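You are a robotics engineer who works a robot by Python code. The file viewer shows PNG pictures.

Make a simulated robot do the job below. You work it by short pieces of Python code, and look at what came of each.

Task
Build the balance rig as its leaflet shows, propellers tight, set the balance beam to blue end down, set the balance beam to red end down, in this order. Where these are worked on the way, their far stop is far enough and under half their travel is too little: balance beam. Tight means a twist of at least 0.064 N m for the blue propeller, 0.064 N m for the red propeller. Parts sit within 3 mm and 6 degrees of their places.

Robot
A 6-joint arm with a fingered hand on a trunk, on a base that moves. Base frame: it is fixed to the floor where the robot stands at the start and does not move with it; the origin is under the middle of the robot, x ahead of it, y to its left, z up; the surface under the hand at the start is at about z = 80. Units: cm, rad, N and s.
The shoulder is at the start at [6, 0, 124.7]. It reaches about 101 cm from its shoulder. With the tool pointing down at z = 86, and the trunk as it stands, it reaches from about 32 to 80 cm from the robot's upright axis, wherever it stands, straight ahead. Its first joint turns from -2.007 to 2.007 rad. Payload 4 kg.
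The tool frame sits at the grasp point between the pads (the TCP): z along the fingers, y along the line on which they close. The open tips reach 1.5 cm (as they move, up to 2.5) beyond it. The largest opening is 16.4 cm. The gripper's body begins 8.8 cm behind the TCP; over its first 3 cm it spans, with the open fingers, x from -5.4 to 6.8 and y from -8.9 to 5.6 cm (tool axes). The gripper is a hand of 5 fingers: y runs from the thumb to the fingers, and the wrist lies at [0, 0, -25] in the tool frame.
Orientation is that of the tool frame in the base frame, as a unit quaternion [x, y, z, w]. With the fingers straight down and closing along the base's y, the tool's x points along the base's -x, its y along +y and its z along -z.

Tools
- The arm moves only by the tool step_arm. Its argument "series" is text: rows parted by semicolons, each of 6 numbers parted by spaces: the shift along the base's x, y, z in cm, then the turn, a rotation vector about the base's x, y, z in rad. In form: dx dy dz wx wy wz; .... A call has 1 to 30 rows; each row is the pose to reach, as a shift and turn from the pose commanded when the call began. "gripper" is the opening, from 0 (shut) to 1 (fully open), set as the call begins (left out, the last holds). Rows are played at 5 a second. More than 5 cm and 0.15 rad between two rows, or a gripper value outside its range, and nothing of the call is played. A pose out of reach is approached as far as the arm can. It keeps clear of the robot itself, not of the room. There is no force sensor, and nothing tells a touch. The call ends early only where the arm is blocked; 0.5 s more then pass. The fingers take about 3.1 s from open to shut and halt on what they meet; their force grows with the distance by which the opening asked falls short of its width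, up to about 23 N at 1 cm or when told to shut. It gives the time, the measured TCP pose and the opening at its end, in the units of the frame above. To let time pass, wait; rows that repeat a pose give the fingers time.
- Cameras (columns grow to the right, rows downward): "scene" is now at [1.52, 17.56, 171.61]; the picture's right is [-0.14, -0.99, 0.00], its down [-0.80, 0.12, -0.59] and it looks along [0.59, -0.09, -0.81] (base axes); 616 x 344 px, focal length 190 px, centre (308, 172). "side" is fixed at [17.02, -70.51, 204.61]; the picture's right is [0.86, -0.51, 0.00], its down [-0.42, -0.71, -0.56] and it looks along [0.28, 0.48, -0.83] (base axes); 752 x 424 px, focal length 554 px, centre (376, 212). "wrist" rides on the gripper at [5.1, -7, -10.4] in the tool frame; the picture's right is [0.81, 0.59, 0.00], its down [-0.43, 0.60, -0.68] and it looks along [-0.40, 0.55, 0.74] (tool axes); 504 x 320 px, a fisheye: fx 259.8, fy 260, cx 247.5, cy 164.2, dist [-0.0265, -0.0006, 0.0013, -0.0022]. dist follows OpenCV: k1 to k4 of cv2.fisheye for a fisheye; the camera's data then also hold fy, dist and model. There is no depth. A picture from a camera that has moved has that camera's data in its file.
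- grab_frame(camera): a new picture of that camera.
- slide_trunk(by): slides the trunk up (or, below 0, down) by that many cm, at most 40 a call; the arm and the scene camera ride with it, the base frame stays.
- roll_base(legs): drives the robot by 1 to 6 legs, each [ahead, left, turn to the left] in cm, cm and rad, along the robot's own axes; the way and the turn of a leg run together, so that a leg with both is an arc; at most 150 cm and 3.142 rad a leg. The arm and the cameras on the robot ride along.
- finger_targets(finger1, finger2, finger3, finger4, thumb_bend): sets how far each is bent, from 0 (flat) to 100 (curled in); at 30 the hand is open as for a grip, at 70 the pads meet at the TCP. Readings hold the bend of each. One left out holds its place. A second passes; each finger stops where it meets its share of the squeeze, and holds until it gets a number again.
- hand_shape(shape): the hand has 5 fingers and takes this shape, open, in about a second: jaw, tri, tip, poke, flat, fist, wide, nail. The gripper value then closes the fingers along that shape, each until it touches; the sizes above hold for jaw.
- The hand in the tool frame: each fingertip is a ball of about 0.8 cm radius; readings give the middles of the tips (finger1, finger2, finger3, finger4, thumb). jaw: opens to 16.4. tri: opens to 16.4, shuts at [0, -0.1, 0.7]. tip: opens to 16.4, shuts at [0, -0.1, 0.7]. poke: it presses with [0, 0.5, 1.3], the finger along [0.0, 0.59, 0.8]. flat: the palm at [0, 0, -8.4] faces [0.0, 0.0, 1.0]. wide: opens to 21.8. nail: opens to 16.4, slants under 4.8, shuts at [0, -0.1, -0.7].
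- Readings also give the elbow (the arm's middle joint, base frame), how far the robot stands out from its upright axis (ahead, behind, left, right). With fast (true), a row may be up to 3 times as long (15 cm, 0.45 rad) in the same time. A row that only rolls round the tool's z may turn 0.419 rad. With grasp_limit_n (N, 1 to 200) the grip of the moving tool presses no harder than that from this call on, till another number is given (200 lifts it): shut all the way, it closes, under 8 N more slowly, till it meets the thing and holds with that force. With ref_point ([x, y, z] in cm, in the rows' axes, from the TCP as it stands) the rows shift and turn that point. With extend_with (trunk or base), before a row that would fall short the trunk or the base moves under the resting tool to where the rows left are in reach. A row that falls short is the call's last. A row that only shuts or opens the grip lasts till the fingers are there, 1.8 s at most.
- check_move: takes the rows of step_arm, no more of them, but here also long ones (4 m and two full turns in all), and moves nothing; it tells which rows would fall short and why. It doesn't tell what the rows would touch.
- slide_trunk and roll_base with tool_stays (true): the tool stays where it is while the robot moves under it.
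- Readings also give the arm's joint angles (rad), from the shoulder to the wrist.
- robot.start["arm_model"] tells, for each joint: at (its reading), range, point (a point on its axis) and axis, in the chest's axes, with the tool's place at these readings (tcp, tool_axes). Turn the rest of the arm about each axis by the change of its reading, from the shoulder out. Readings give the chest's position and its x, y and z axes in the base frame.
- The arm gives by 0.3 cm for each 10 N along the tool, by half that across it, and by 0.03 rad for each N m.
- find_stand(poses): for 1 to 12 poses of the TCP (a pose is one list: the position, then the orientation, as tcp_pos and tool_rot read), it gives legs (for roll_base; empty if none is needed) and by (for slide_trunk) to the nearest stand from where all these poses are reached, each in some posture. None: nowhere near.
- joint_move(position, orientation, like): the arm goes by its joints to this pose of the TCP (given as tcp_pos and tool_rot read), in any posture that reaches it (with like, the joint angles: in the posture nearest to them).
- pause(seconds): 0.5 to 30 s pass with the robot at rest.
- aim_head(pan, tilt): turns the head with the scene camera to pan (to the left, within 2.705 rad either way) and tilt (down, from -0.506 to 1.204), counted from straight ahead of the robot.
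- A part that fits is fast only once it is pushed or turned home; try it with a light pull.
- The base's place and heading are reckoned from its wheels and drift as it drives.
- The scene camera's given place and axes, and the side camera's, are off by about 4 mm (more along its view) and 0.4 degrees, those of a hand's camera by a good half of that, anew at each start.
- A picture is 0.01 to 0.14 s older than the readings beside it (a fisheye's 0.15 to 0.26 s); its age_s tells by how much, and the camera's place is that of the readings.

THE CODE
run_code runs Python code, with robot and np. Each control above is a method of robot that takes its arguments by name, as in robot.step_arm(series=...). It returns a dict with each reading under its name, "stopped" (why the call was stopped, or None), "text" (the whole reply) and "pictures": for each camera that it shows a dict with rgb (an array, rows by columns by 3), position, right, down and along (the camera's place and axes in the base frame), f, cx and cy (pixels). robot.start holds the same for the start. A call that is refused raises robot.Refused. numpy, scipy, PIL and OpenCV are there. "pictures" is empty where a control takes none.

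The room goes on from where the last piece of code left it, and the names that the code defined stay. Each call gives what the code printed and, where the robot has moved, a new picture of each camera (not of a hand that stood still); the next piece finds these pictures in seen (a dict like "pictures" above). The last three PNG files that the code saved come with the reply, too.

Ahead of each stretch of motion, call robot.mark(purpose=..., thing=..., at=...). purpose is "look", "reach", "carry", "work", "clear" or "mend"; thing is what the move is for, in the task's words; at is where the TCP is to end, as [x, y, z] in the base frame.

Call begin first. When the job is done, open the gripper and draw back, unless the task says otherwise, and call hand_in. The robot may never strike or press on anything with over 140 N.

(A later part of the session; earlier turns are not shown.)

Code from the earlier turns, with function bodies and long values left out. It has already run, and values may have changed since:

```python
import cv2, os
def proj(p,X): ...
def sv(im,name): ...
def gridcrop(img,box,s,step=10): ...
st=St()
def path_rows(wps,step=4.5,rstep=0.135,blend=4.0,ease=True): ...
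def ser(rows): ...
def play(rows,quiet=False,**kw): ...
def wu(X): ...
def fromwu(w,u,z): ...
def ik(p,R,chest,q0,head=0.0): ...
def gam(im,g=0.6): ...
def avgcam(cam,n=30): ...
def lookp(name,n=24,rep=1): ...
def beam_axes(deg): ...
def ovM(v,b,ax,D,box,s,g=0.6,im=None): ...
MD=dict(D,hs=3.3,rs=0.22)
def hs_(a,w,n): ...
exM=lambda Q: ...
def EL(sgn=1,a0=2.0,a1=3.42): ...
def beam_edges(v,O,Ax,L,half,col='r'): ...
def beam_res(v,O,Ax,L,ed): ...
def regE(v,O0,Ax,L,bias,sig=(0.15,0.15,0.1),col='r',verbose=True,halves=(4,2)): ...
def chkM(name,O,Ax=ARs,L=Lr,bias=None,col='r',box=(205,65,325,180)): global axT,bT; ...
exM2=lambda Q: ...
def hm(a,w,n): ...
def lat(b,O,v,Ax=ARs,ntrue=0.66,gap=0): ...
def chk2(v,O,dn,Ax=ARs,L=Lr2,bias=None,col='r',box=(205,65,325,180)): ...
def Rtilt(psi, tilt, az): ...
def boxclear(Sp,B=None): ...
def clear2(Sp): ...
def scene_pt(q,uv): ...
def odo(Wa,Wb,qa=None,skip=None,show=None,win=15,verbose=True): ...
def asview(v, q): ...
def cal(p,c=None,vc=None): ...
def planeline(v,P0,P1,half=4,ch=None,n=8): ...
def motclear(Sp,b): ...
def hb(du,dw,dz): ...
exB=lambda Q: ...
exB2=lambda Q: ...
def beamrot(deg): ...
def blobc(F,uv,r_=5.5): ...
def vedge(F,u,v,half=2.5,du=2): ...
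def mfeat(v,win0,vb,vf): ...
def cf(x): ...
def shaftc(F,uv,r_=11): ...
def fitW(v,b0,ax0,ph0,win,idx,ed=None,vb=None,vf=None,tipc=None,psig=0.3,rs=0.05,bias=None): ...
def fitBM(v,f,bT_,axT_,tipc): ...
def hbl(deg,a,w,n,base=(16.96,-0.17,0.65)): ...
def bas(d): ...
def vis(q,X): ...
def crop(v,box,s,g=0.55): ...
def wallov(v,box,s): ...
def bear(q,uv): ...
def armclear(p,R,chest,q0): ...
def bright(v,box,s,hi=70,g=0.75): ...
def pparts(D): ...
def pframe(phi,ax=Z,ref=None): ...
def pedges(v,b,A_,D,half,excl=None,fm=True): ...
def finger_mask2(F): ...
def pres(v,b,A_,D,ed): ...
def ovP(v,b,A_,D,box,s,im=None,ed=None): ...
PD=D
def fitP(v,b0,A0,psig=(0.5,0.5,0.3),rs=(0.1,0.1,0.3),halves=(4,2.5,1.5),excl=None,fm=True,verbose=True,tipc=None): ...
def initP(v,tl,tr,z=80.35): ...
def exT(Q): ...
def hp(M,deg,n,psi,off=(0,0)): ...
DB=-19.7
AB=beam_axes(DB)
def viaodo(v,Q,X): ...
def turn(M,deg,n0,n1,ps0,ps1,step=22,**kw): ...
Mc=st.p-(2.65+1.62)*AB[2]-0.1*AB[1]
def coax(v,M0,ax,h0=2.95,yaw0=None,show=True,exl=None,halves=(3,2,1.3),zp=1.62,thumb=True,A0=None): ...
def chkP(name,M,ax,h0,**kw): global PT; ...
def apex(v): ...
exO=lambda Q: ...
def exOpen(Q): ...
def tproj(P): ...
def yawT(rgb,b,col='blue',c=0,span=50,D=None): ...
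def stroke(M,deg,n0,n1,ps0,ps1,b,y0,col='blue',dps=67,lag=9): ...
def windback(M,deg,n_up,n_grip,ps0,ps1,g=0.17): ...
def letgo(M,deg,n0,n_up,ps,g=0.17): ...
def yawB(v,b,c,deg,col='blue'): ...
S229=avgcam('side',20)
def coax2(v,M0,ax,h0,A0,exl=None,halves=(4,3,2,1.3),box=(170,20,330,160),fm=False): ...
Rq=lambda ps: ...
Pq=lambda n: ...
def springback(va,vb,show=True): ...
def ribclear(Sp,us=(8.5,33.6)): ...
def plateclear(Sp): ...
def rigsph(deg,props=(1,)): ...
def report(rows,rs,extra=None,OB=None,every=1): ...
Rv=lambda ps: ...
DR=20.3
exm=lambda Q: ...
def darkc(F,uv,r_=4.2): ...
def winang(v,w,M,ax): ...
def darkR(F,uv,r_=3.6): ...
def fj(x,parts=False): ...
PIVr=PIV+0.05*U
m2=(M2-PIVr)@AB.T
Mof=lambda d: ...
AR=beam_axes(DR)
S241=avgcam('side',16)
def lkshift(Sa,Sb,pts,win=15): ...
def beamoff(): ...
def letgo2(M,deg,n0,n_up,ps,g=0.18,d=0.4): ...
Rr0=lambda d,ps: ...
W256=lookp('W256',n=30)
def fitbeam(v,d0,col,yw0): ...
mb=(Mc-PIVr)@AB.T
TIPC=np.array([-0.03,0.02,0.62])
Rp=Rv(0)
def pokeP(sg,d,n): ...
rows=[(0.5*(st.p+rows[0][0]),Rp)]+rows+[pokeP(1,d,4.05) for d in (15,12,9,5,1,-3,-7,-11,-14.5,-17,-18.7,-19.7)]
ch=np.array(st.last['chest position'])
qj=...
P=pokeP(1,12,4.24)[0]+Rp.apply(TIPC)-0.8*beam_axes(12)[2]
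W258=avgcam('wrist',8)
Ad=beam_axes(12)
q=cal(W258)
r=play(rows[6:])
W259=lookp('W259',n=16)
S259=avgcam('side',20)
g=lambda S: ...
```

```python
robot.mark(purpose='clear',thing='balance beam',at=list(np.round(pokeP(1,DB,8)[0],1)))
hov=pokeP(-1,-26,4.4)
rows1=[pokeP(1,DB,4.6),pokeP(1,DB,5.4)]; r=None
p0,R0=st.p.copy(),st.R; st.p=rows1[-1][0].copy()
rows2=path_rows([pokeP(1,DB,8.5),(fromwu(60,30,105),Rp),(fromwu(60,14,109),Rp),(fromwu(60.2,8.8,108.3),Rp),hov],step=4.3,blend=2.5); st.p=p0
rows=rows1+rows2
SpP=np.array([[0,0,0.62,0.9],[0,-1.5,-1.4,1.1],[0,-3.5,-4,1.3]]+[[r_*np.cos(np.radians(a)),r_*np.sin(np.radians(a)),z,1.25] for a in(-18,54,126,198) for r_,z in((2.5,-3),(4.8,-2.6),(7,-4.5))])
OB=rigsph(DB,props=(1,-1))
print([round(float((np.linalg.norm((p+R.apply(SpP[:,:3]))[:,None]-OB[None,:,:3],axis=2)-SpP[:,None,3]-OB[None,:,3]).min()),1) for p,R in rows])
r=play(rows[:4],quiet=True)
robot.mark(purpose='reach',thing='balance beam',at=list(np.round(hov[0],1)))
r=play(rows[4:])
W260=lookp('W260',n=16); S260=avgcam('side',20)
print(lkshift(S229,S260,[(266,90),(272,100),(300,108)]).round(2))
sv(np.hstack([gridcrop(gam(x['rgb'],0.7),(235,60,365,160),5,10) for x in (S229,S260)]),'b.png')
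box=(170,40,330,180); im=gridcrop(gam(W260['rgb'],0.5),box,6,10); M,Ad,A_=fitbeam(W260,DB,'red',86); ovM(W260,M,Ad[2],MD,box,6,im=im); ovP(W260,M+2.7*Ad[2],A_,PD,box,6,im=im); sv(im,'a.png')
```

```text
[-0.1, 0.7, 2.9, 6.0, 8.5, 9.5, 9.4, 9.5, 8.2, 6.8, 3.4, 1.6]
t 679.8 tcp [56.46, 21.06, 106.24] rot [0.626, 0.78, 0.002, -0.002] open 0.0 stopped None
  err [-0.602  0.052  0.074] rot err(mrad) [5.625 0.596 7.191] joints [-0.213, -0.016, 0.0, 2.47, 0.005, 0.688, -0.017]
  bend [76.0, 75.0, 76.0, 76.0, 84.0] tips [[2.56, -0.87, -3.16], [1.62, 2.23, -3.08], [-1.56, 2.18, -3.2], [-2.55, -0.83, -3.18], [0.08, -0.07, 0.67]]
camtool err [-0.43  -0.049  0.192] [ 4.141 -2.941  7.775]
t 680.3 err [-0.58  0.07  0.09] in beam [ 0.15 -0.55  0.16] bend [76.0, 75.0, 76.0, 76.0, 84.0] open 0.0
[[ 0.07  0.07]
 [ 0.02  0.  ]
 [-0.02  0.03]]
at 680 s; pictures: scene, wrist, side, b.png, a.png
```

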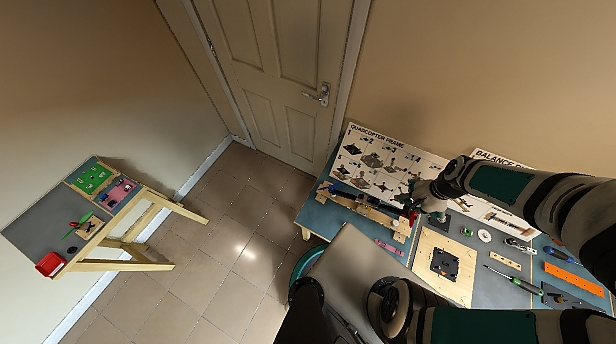

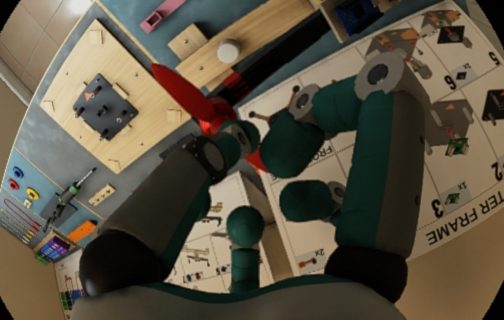

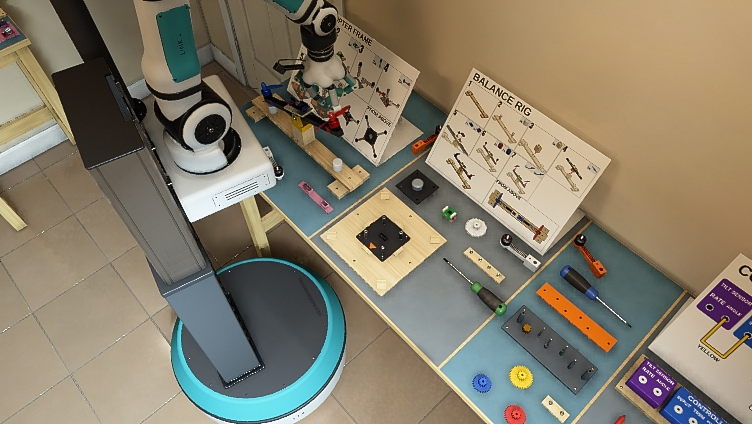

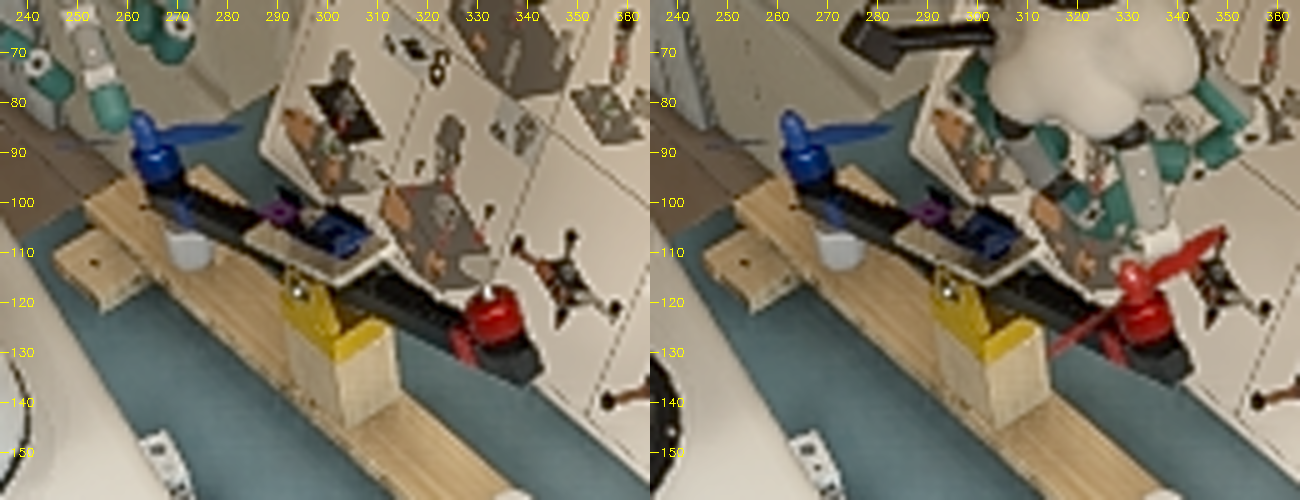

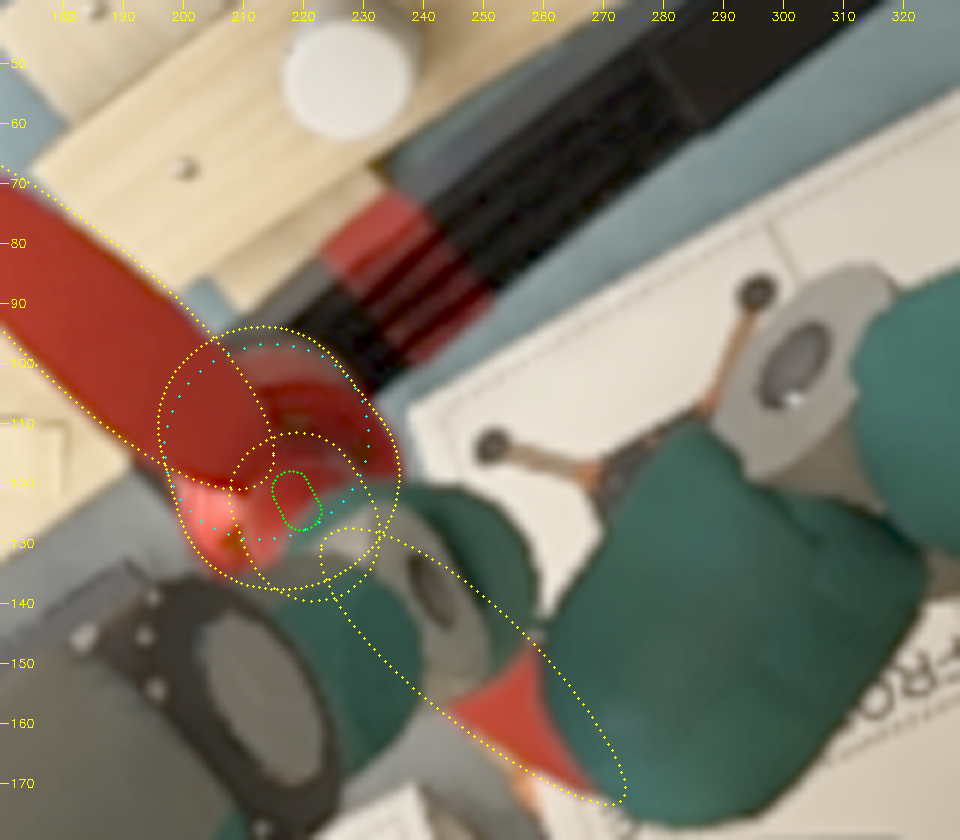

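```python
rows=[pokeP(-1,d,4.42) for d in (-23,-20.5,-18,-15,-11,-7,-3,1,5,9,12.5,15.5,17.8,19.4,20.3)]
ck=robot.check_move(series=ser(rows))['text']; print(ck)
if 'every row is in reach' in ck:
    robot.mark(purpose='work',thing='balance beam',at=list(np.round(rows[-1][0],1)))
    r=play(rows)
    W261=lookp('W261',n=16); S261=avgcam('side',20); print((W261['err']@AR.T).round(2),W261['tips'][4],beamoff())
    sv(np.hstack([gridcrop(gam(x['rgb'],0.7),(235,45,375,200),4,10) for x in (S241,S261)]),'b.png')
```

```text
every row is in reach
fingertips at the last pose, as now bent (base frame): [[56.3, 17.9, 96.6], [59.6, 17.6, 96.5], [60.2, 14.5, 96.6], [57.5, 13.0, 96.6], [57.8, 15.6, 92.7]]
t 683.6 tcp [57.73, 15.73, 93.69] rot [0.626, 0.78, 0.0, 0.0] open 0.0 stopped None
  err [-0.514  0.238  0.395] rot err(mrad) [0.    0.    7.191] joints [-0.044, 0.375, 0.0, 2.457, 0.007, 0.307, -0.188]
  bend [76.0, 75.0, 76.0, 76.0, 84.0] tips [[2.56, -0.87, -3.16], [1.62, 2.23, -3.08], [-1.56, 2.18, -3.2], [-2.55, -0.83, -3.18], [0.02, 0.05, 0.57]]
camtool err [-0.64  -0.076  0.477] [ 2.225 -1.23   7.311]
t 684.1 err [-0.5   0.24  0.4 ] in beam [ 0.18 -0.44  0.49] bend [76.0, 75.0, 76.0, 76.0, 85.0] open 0.0
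[ 0.45 -0.44  0.25] [0.02 0.05 0.57] -0.040058084
at 684 s; pictures: scene, wrist, side, b.png
```

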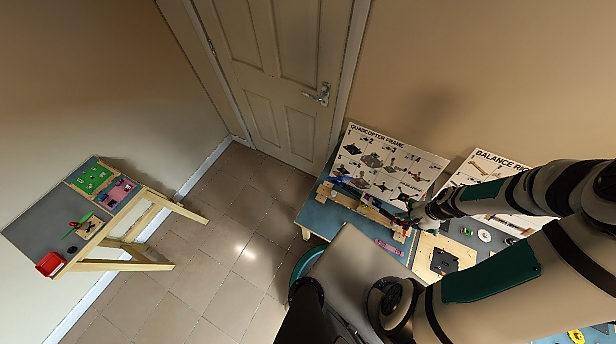

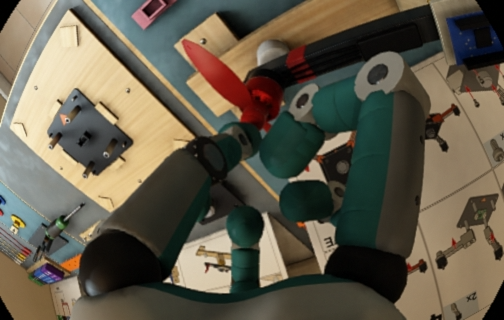

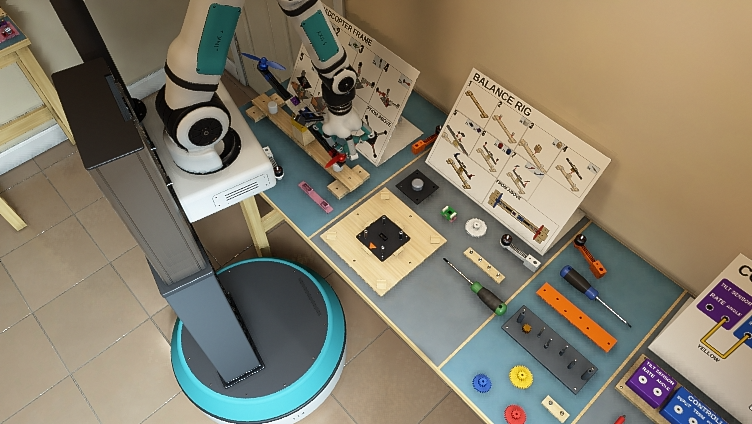

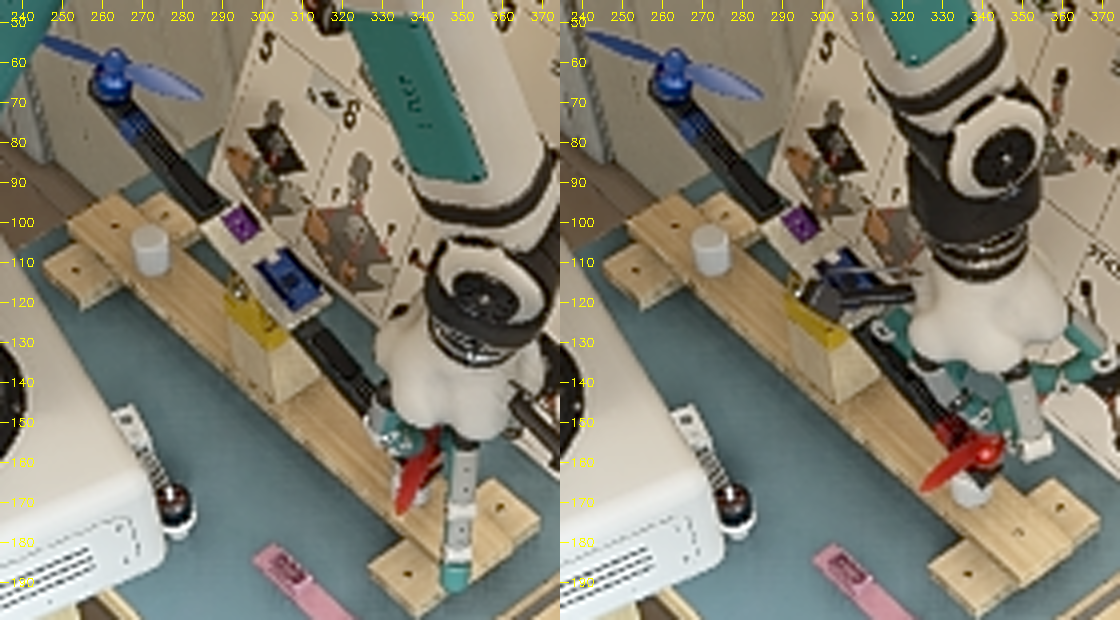

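```python
end=fromwu(62,-1,112)
robot.mark(purpose='clear',thing='balance beam',at=list(np.round(end,1)))
rows1=[pokeP(-1,DR,4.9),pokeP(-1,DR,5.7)]; p0=st.p.copy(); st.p=rows1[-1][0].copy()
rows2=path_rows([pokeP(-1,DR,9),(end,Rp)],step=4.3,blend=2.5); st.p=p0
rows=rows1+rows2; print(robot.check_move(series=ser(rows))['text'])
r=play(rows)
r=robot.hand_shape(shape='jaw'); st.last=r; print(r['opening'],r['shape'])
W262=lookp('W262',n=30); S262=avgcam('side',30); print('beam off the red stop (deg):',beamoff())
sv(cv2.resize(gam(W262['rgb'],0.6),None,fx=2.5,fy=2.5,interpolation=cv2.INTER_CUBIC),'a.png')
sv(gridcrop(gam(S262['rgb'],0.75),(230,40,390,205),6,10),'b.png')
sv(gridcrop(gam(S262['rgb'],0.85),(420,60,620,260),5,20),'c.png')
```

```text
every row is in reach
fingertips at the last pose, as now bent (base frame): [[58.9, 14.5, 115.3], [62.2, 14.1, 115.2], [62.8, 11.0, 115.3], [60.1, 9.5, 115.3], [60.4, 12.1, 111.5]]
t 686.8 tcp [60.34, 12.09, 112.12] rot [0.626, 0.78, 0.001, 0.001] open 0.0 stopped None
  err [-0.494  0.083  0.12 ] rot err(mrad) [ 0.298 -2.812  7.191] joints [0.058, -0.063, 0.0, 2.332, 0.003, 0.873, -0.286]
  bend [76.0, 75.0, 76.0, 76.0, 82.0] tips [[2.56, -0.87, -3.16], [1.62, 2.23, -3.08], [-1.56, 2.18, -3.2], [-2.55, -0.83, -3.18], [0.06, 0.04, 0.69]]
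16.2 jaw
camtool err [-0.459  0.043  0.214] [ 3.135 -0.643  6.68 ]
t 688.2 err [-0.52  0.1   0.22] in beam [ 0.12 -0.49  0.28] bend [30.0, 30.0, 30.0, 30.0, 30.0] open 16.28
beam off the red stop (deg): 0.14805374
at 688 s; pictures: scene, wrist, side, a.png, b.png, c.png
```

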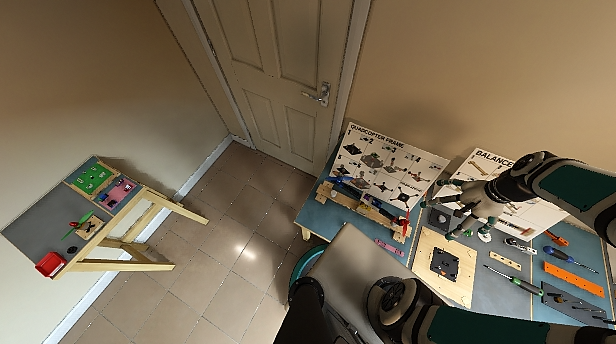

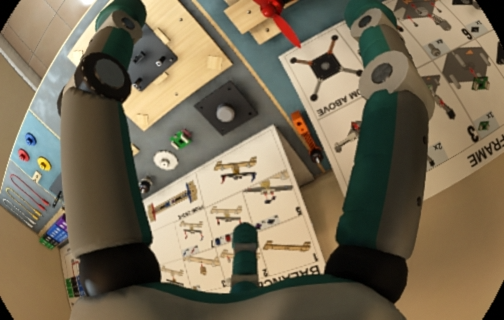

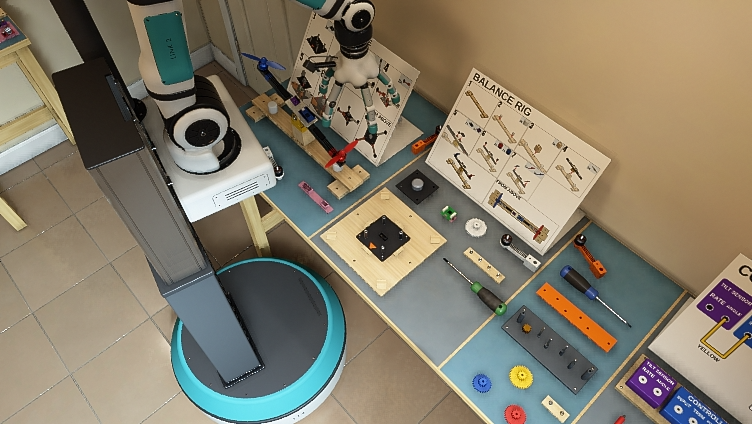

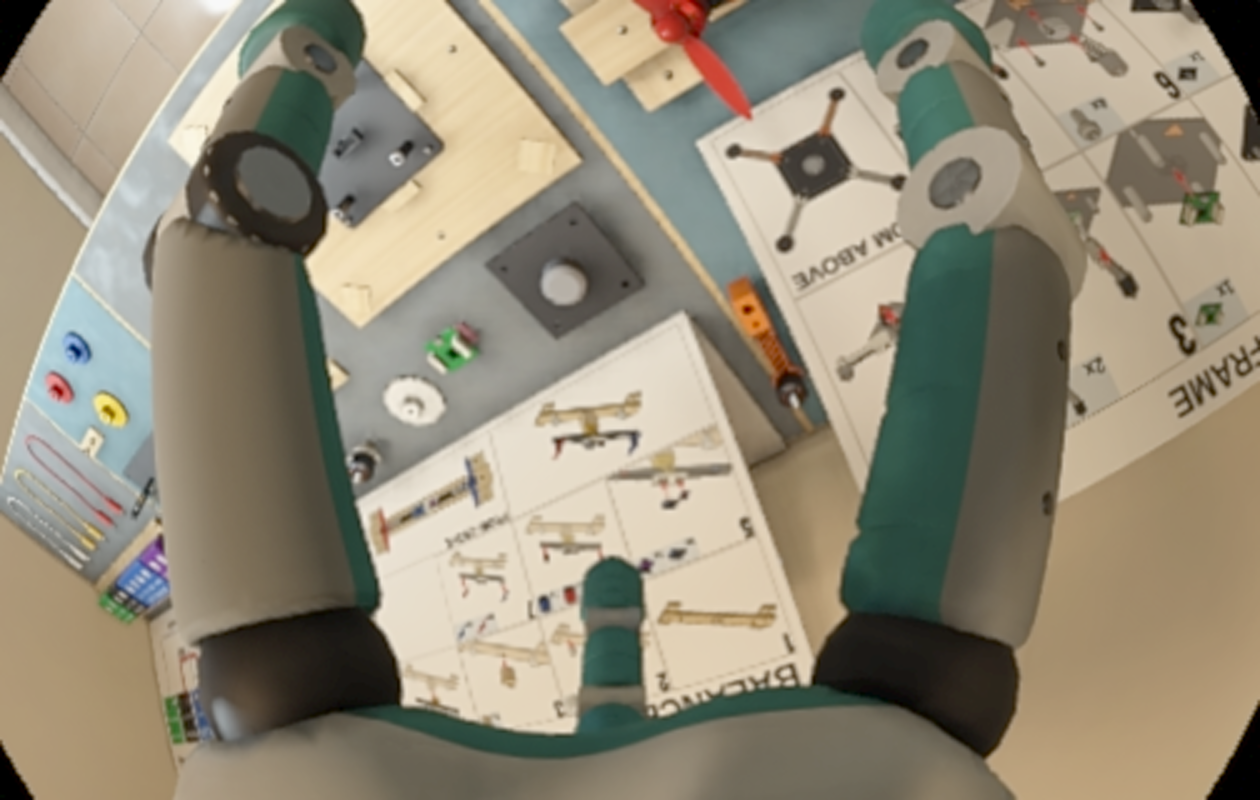

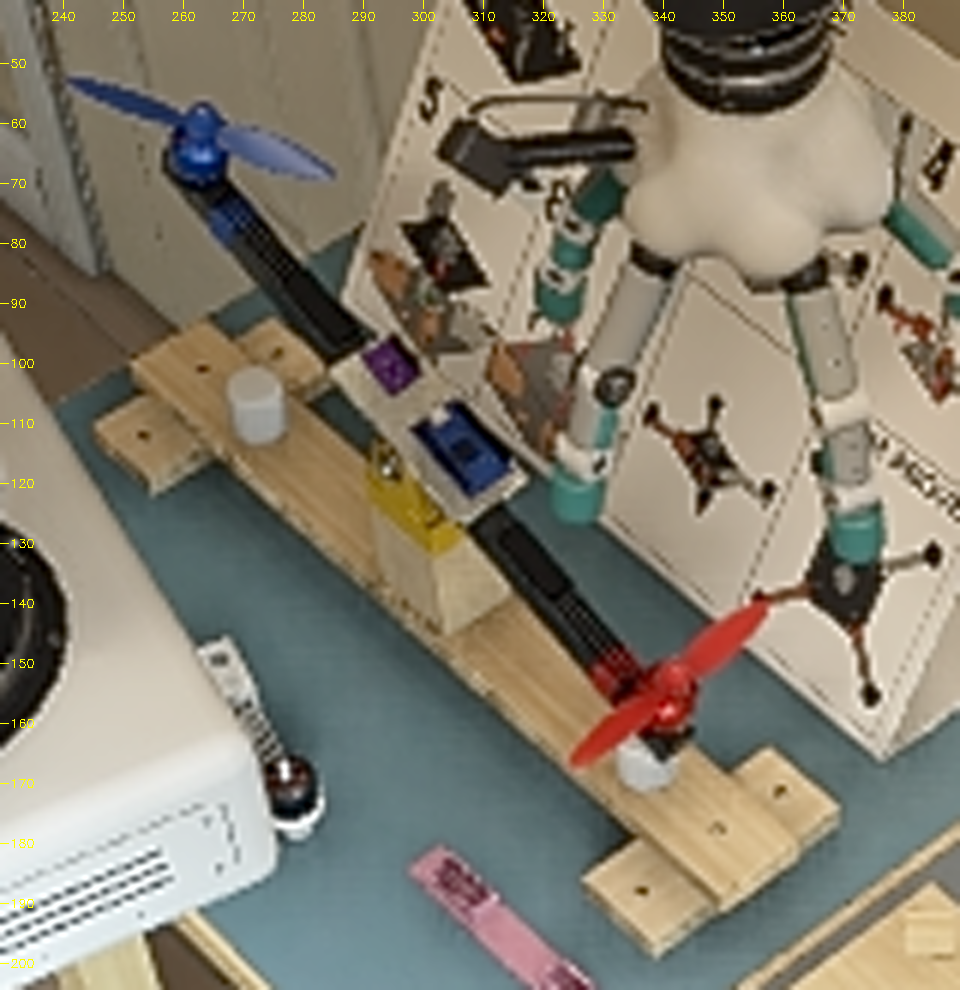

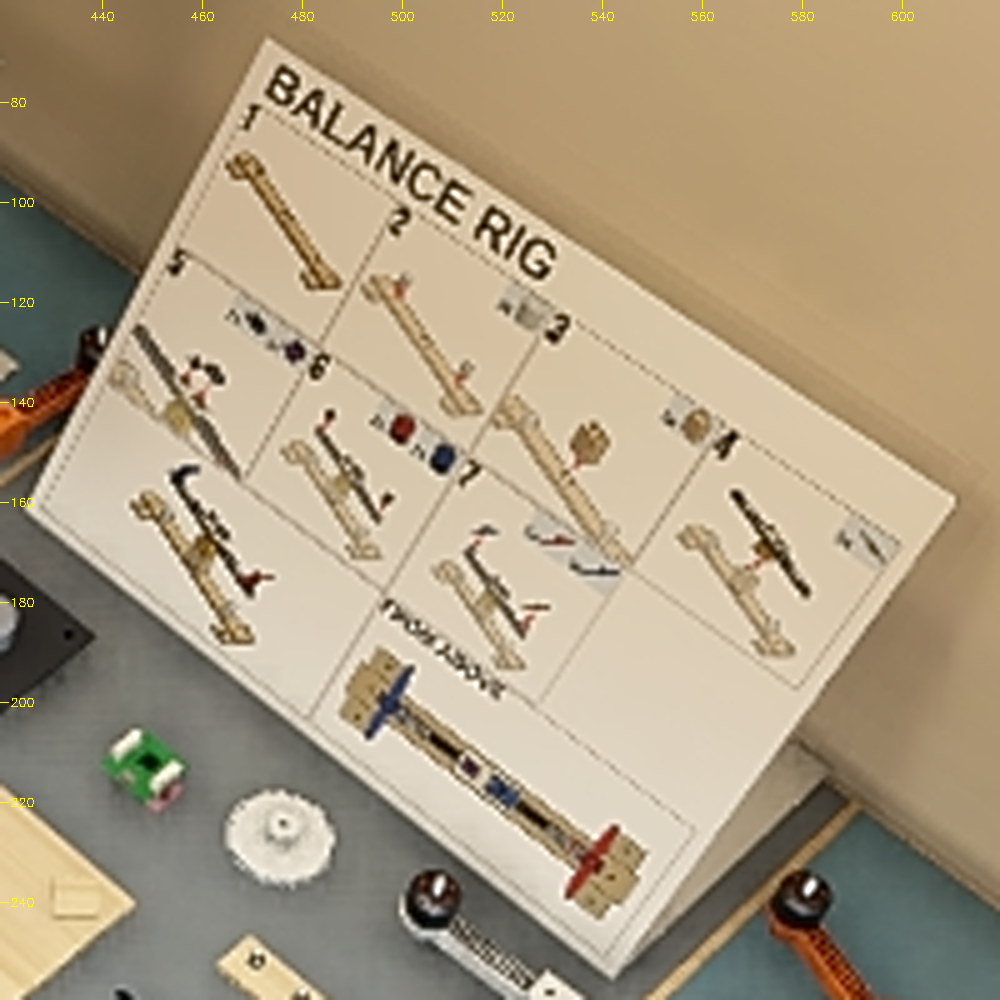

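```python
S0=robot.start['pictures']['side']['rgb']; S1=S262['rgb']
sv(cv2.resize(np.vstack([S0,S1]),None,fx=1.45,fy=1.45,interpolation=cv2.INTER_CUBIC),'a.png')
C=avgcam('scene',10); sv(cv2.resize(gam(C['rgb'],0.8),None,fx=2,fy=2,interpolation=cv2.INTER_CUBIC),'b.png')
r=robot.pause(seconds=2.0); st.last=r; print('beam off the red stop (deg):', beamoff())
```

```text
beam off the red stop (deg): 0.13730411
at 690 s; pictures: scene, wrist, side, a.png, b.png
```

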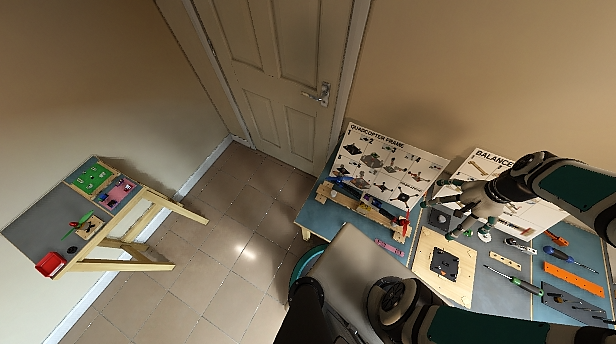

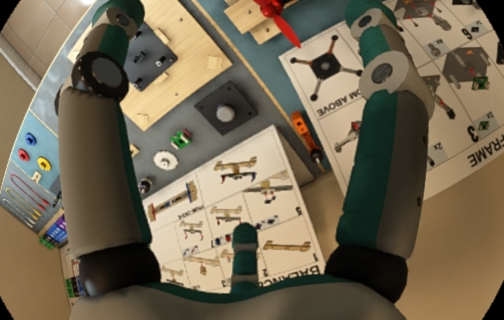

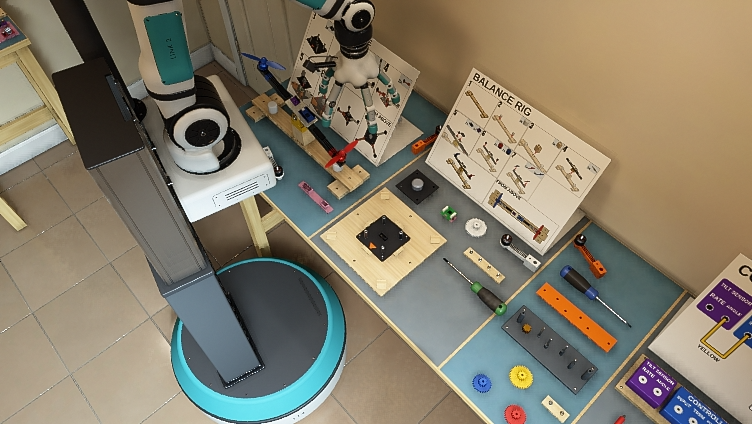

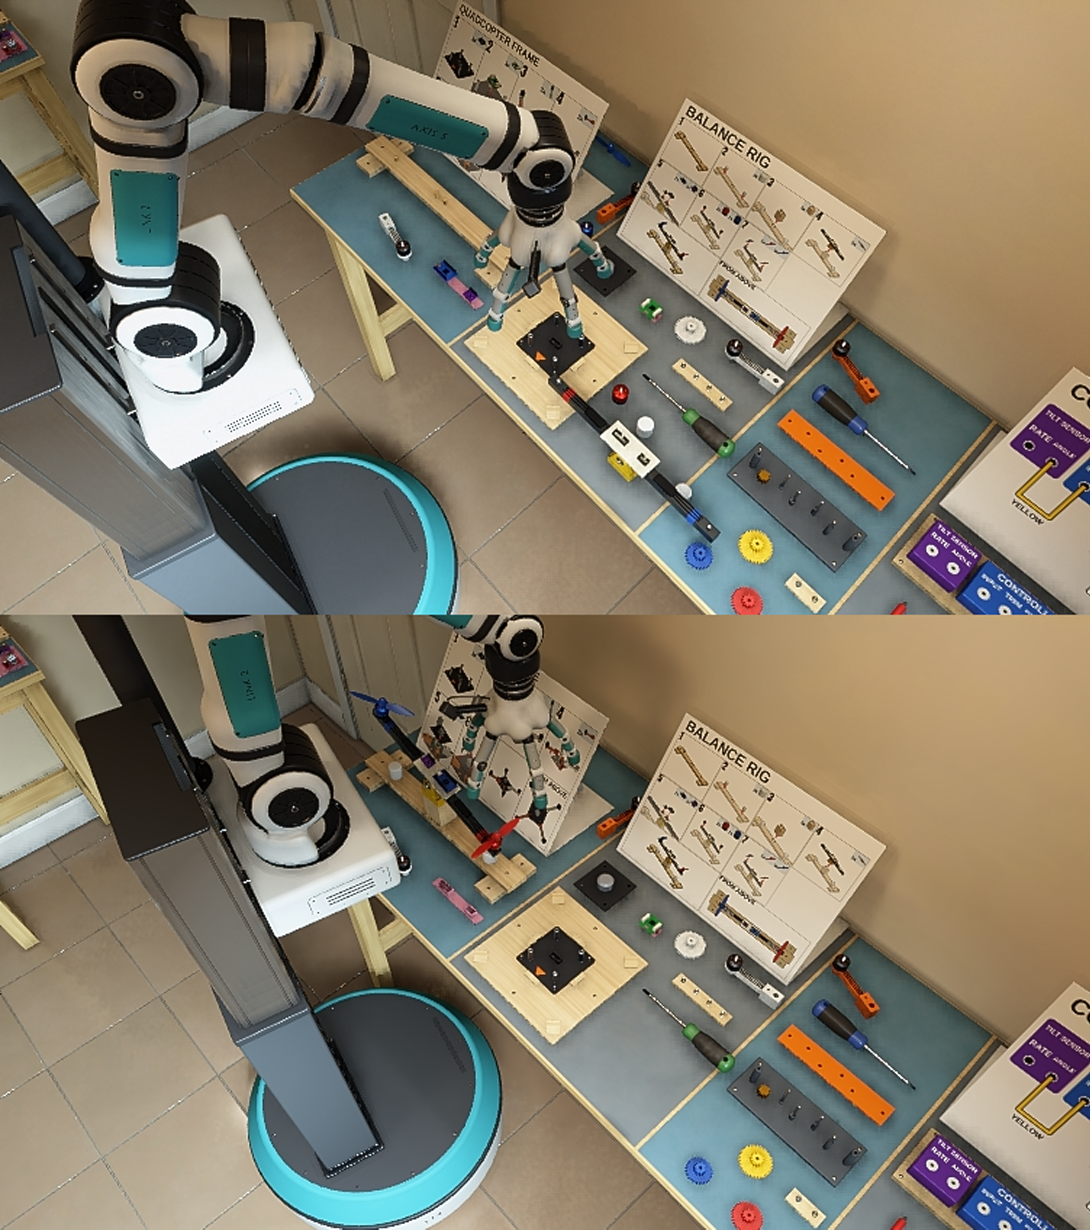

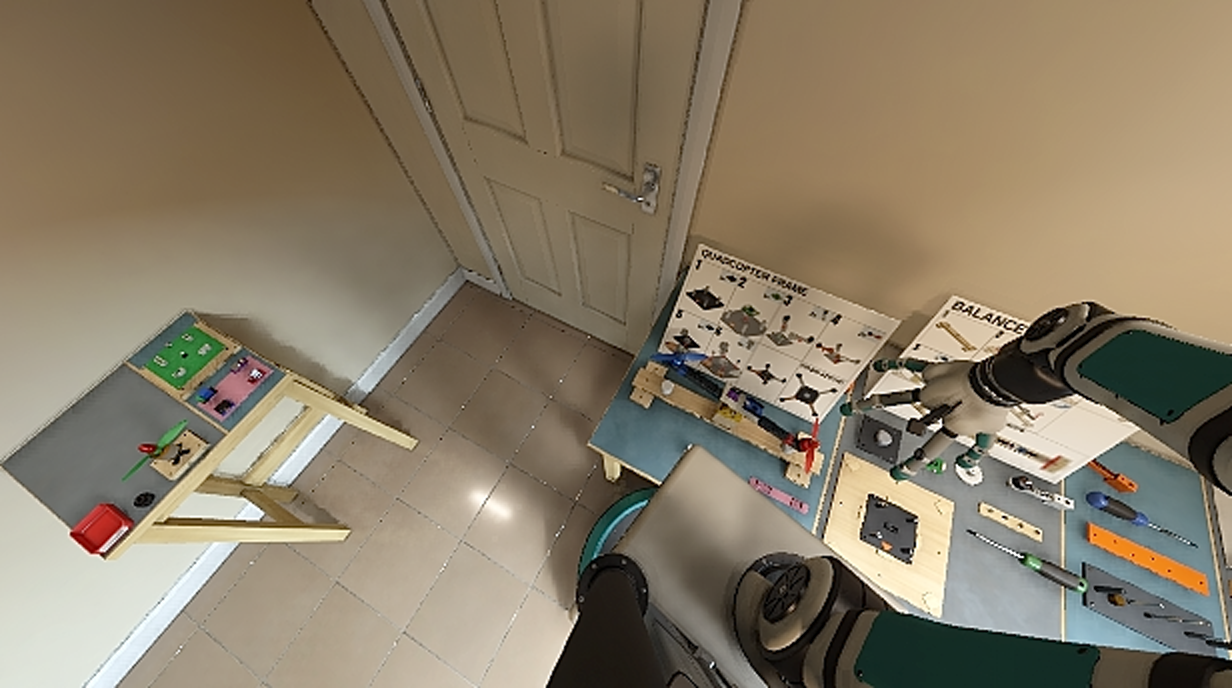

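Request:
hand_in()

```text
Handed in.
```

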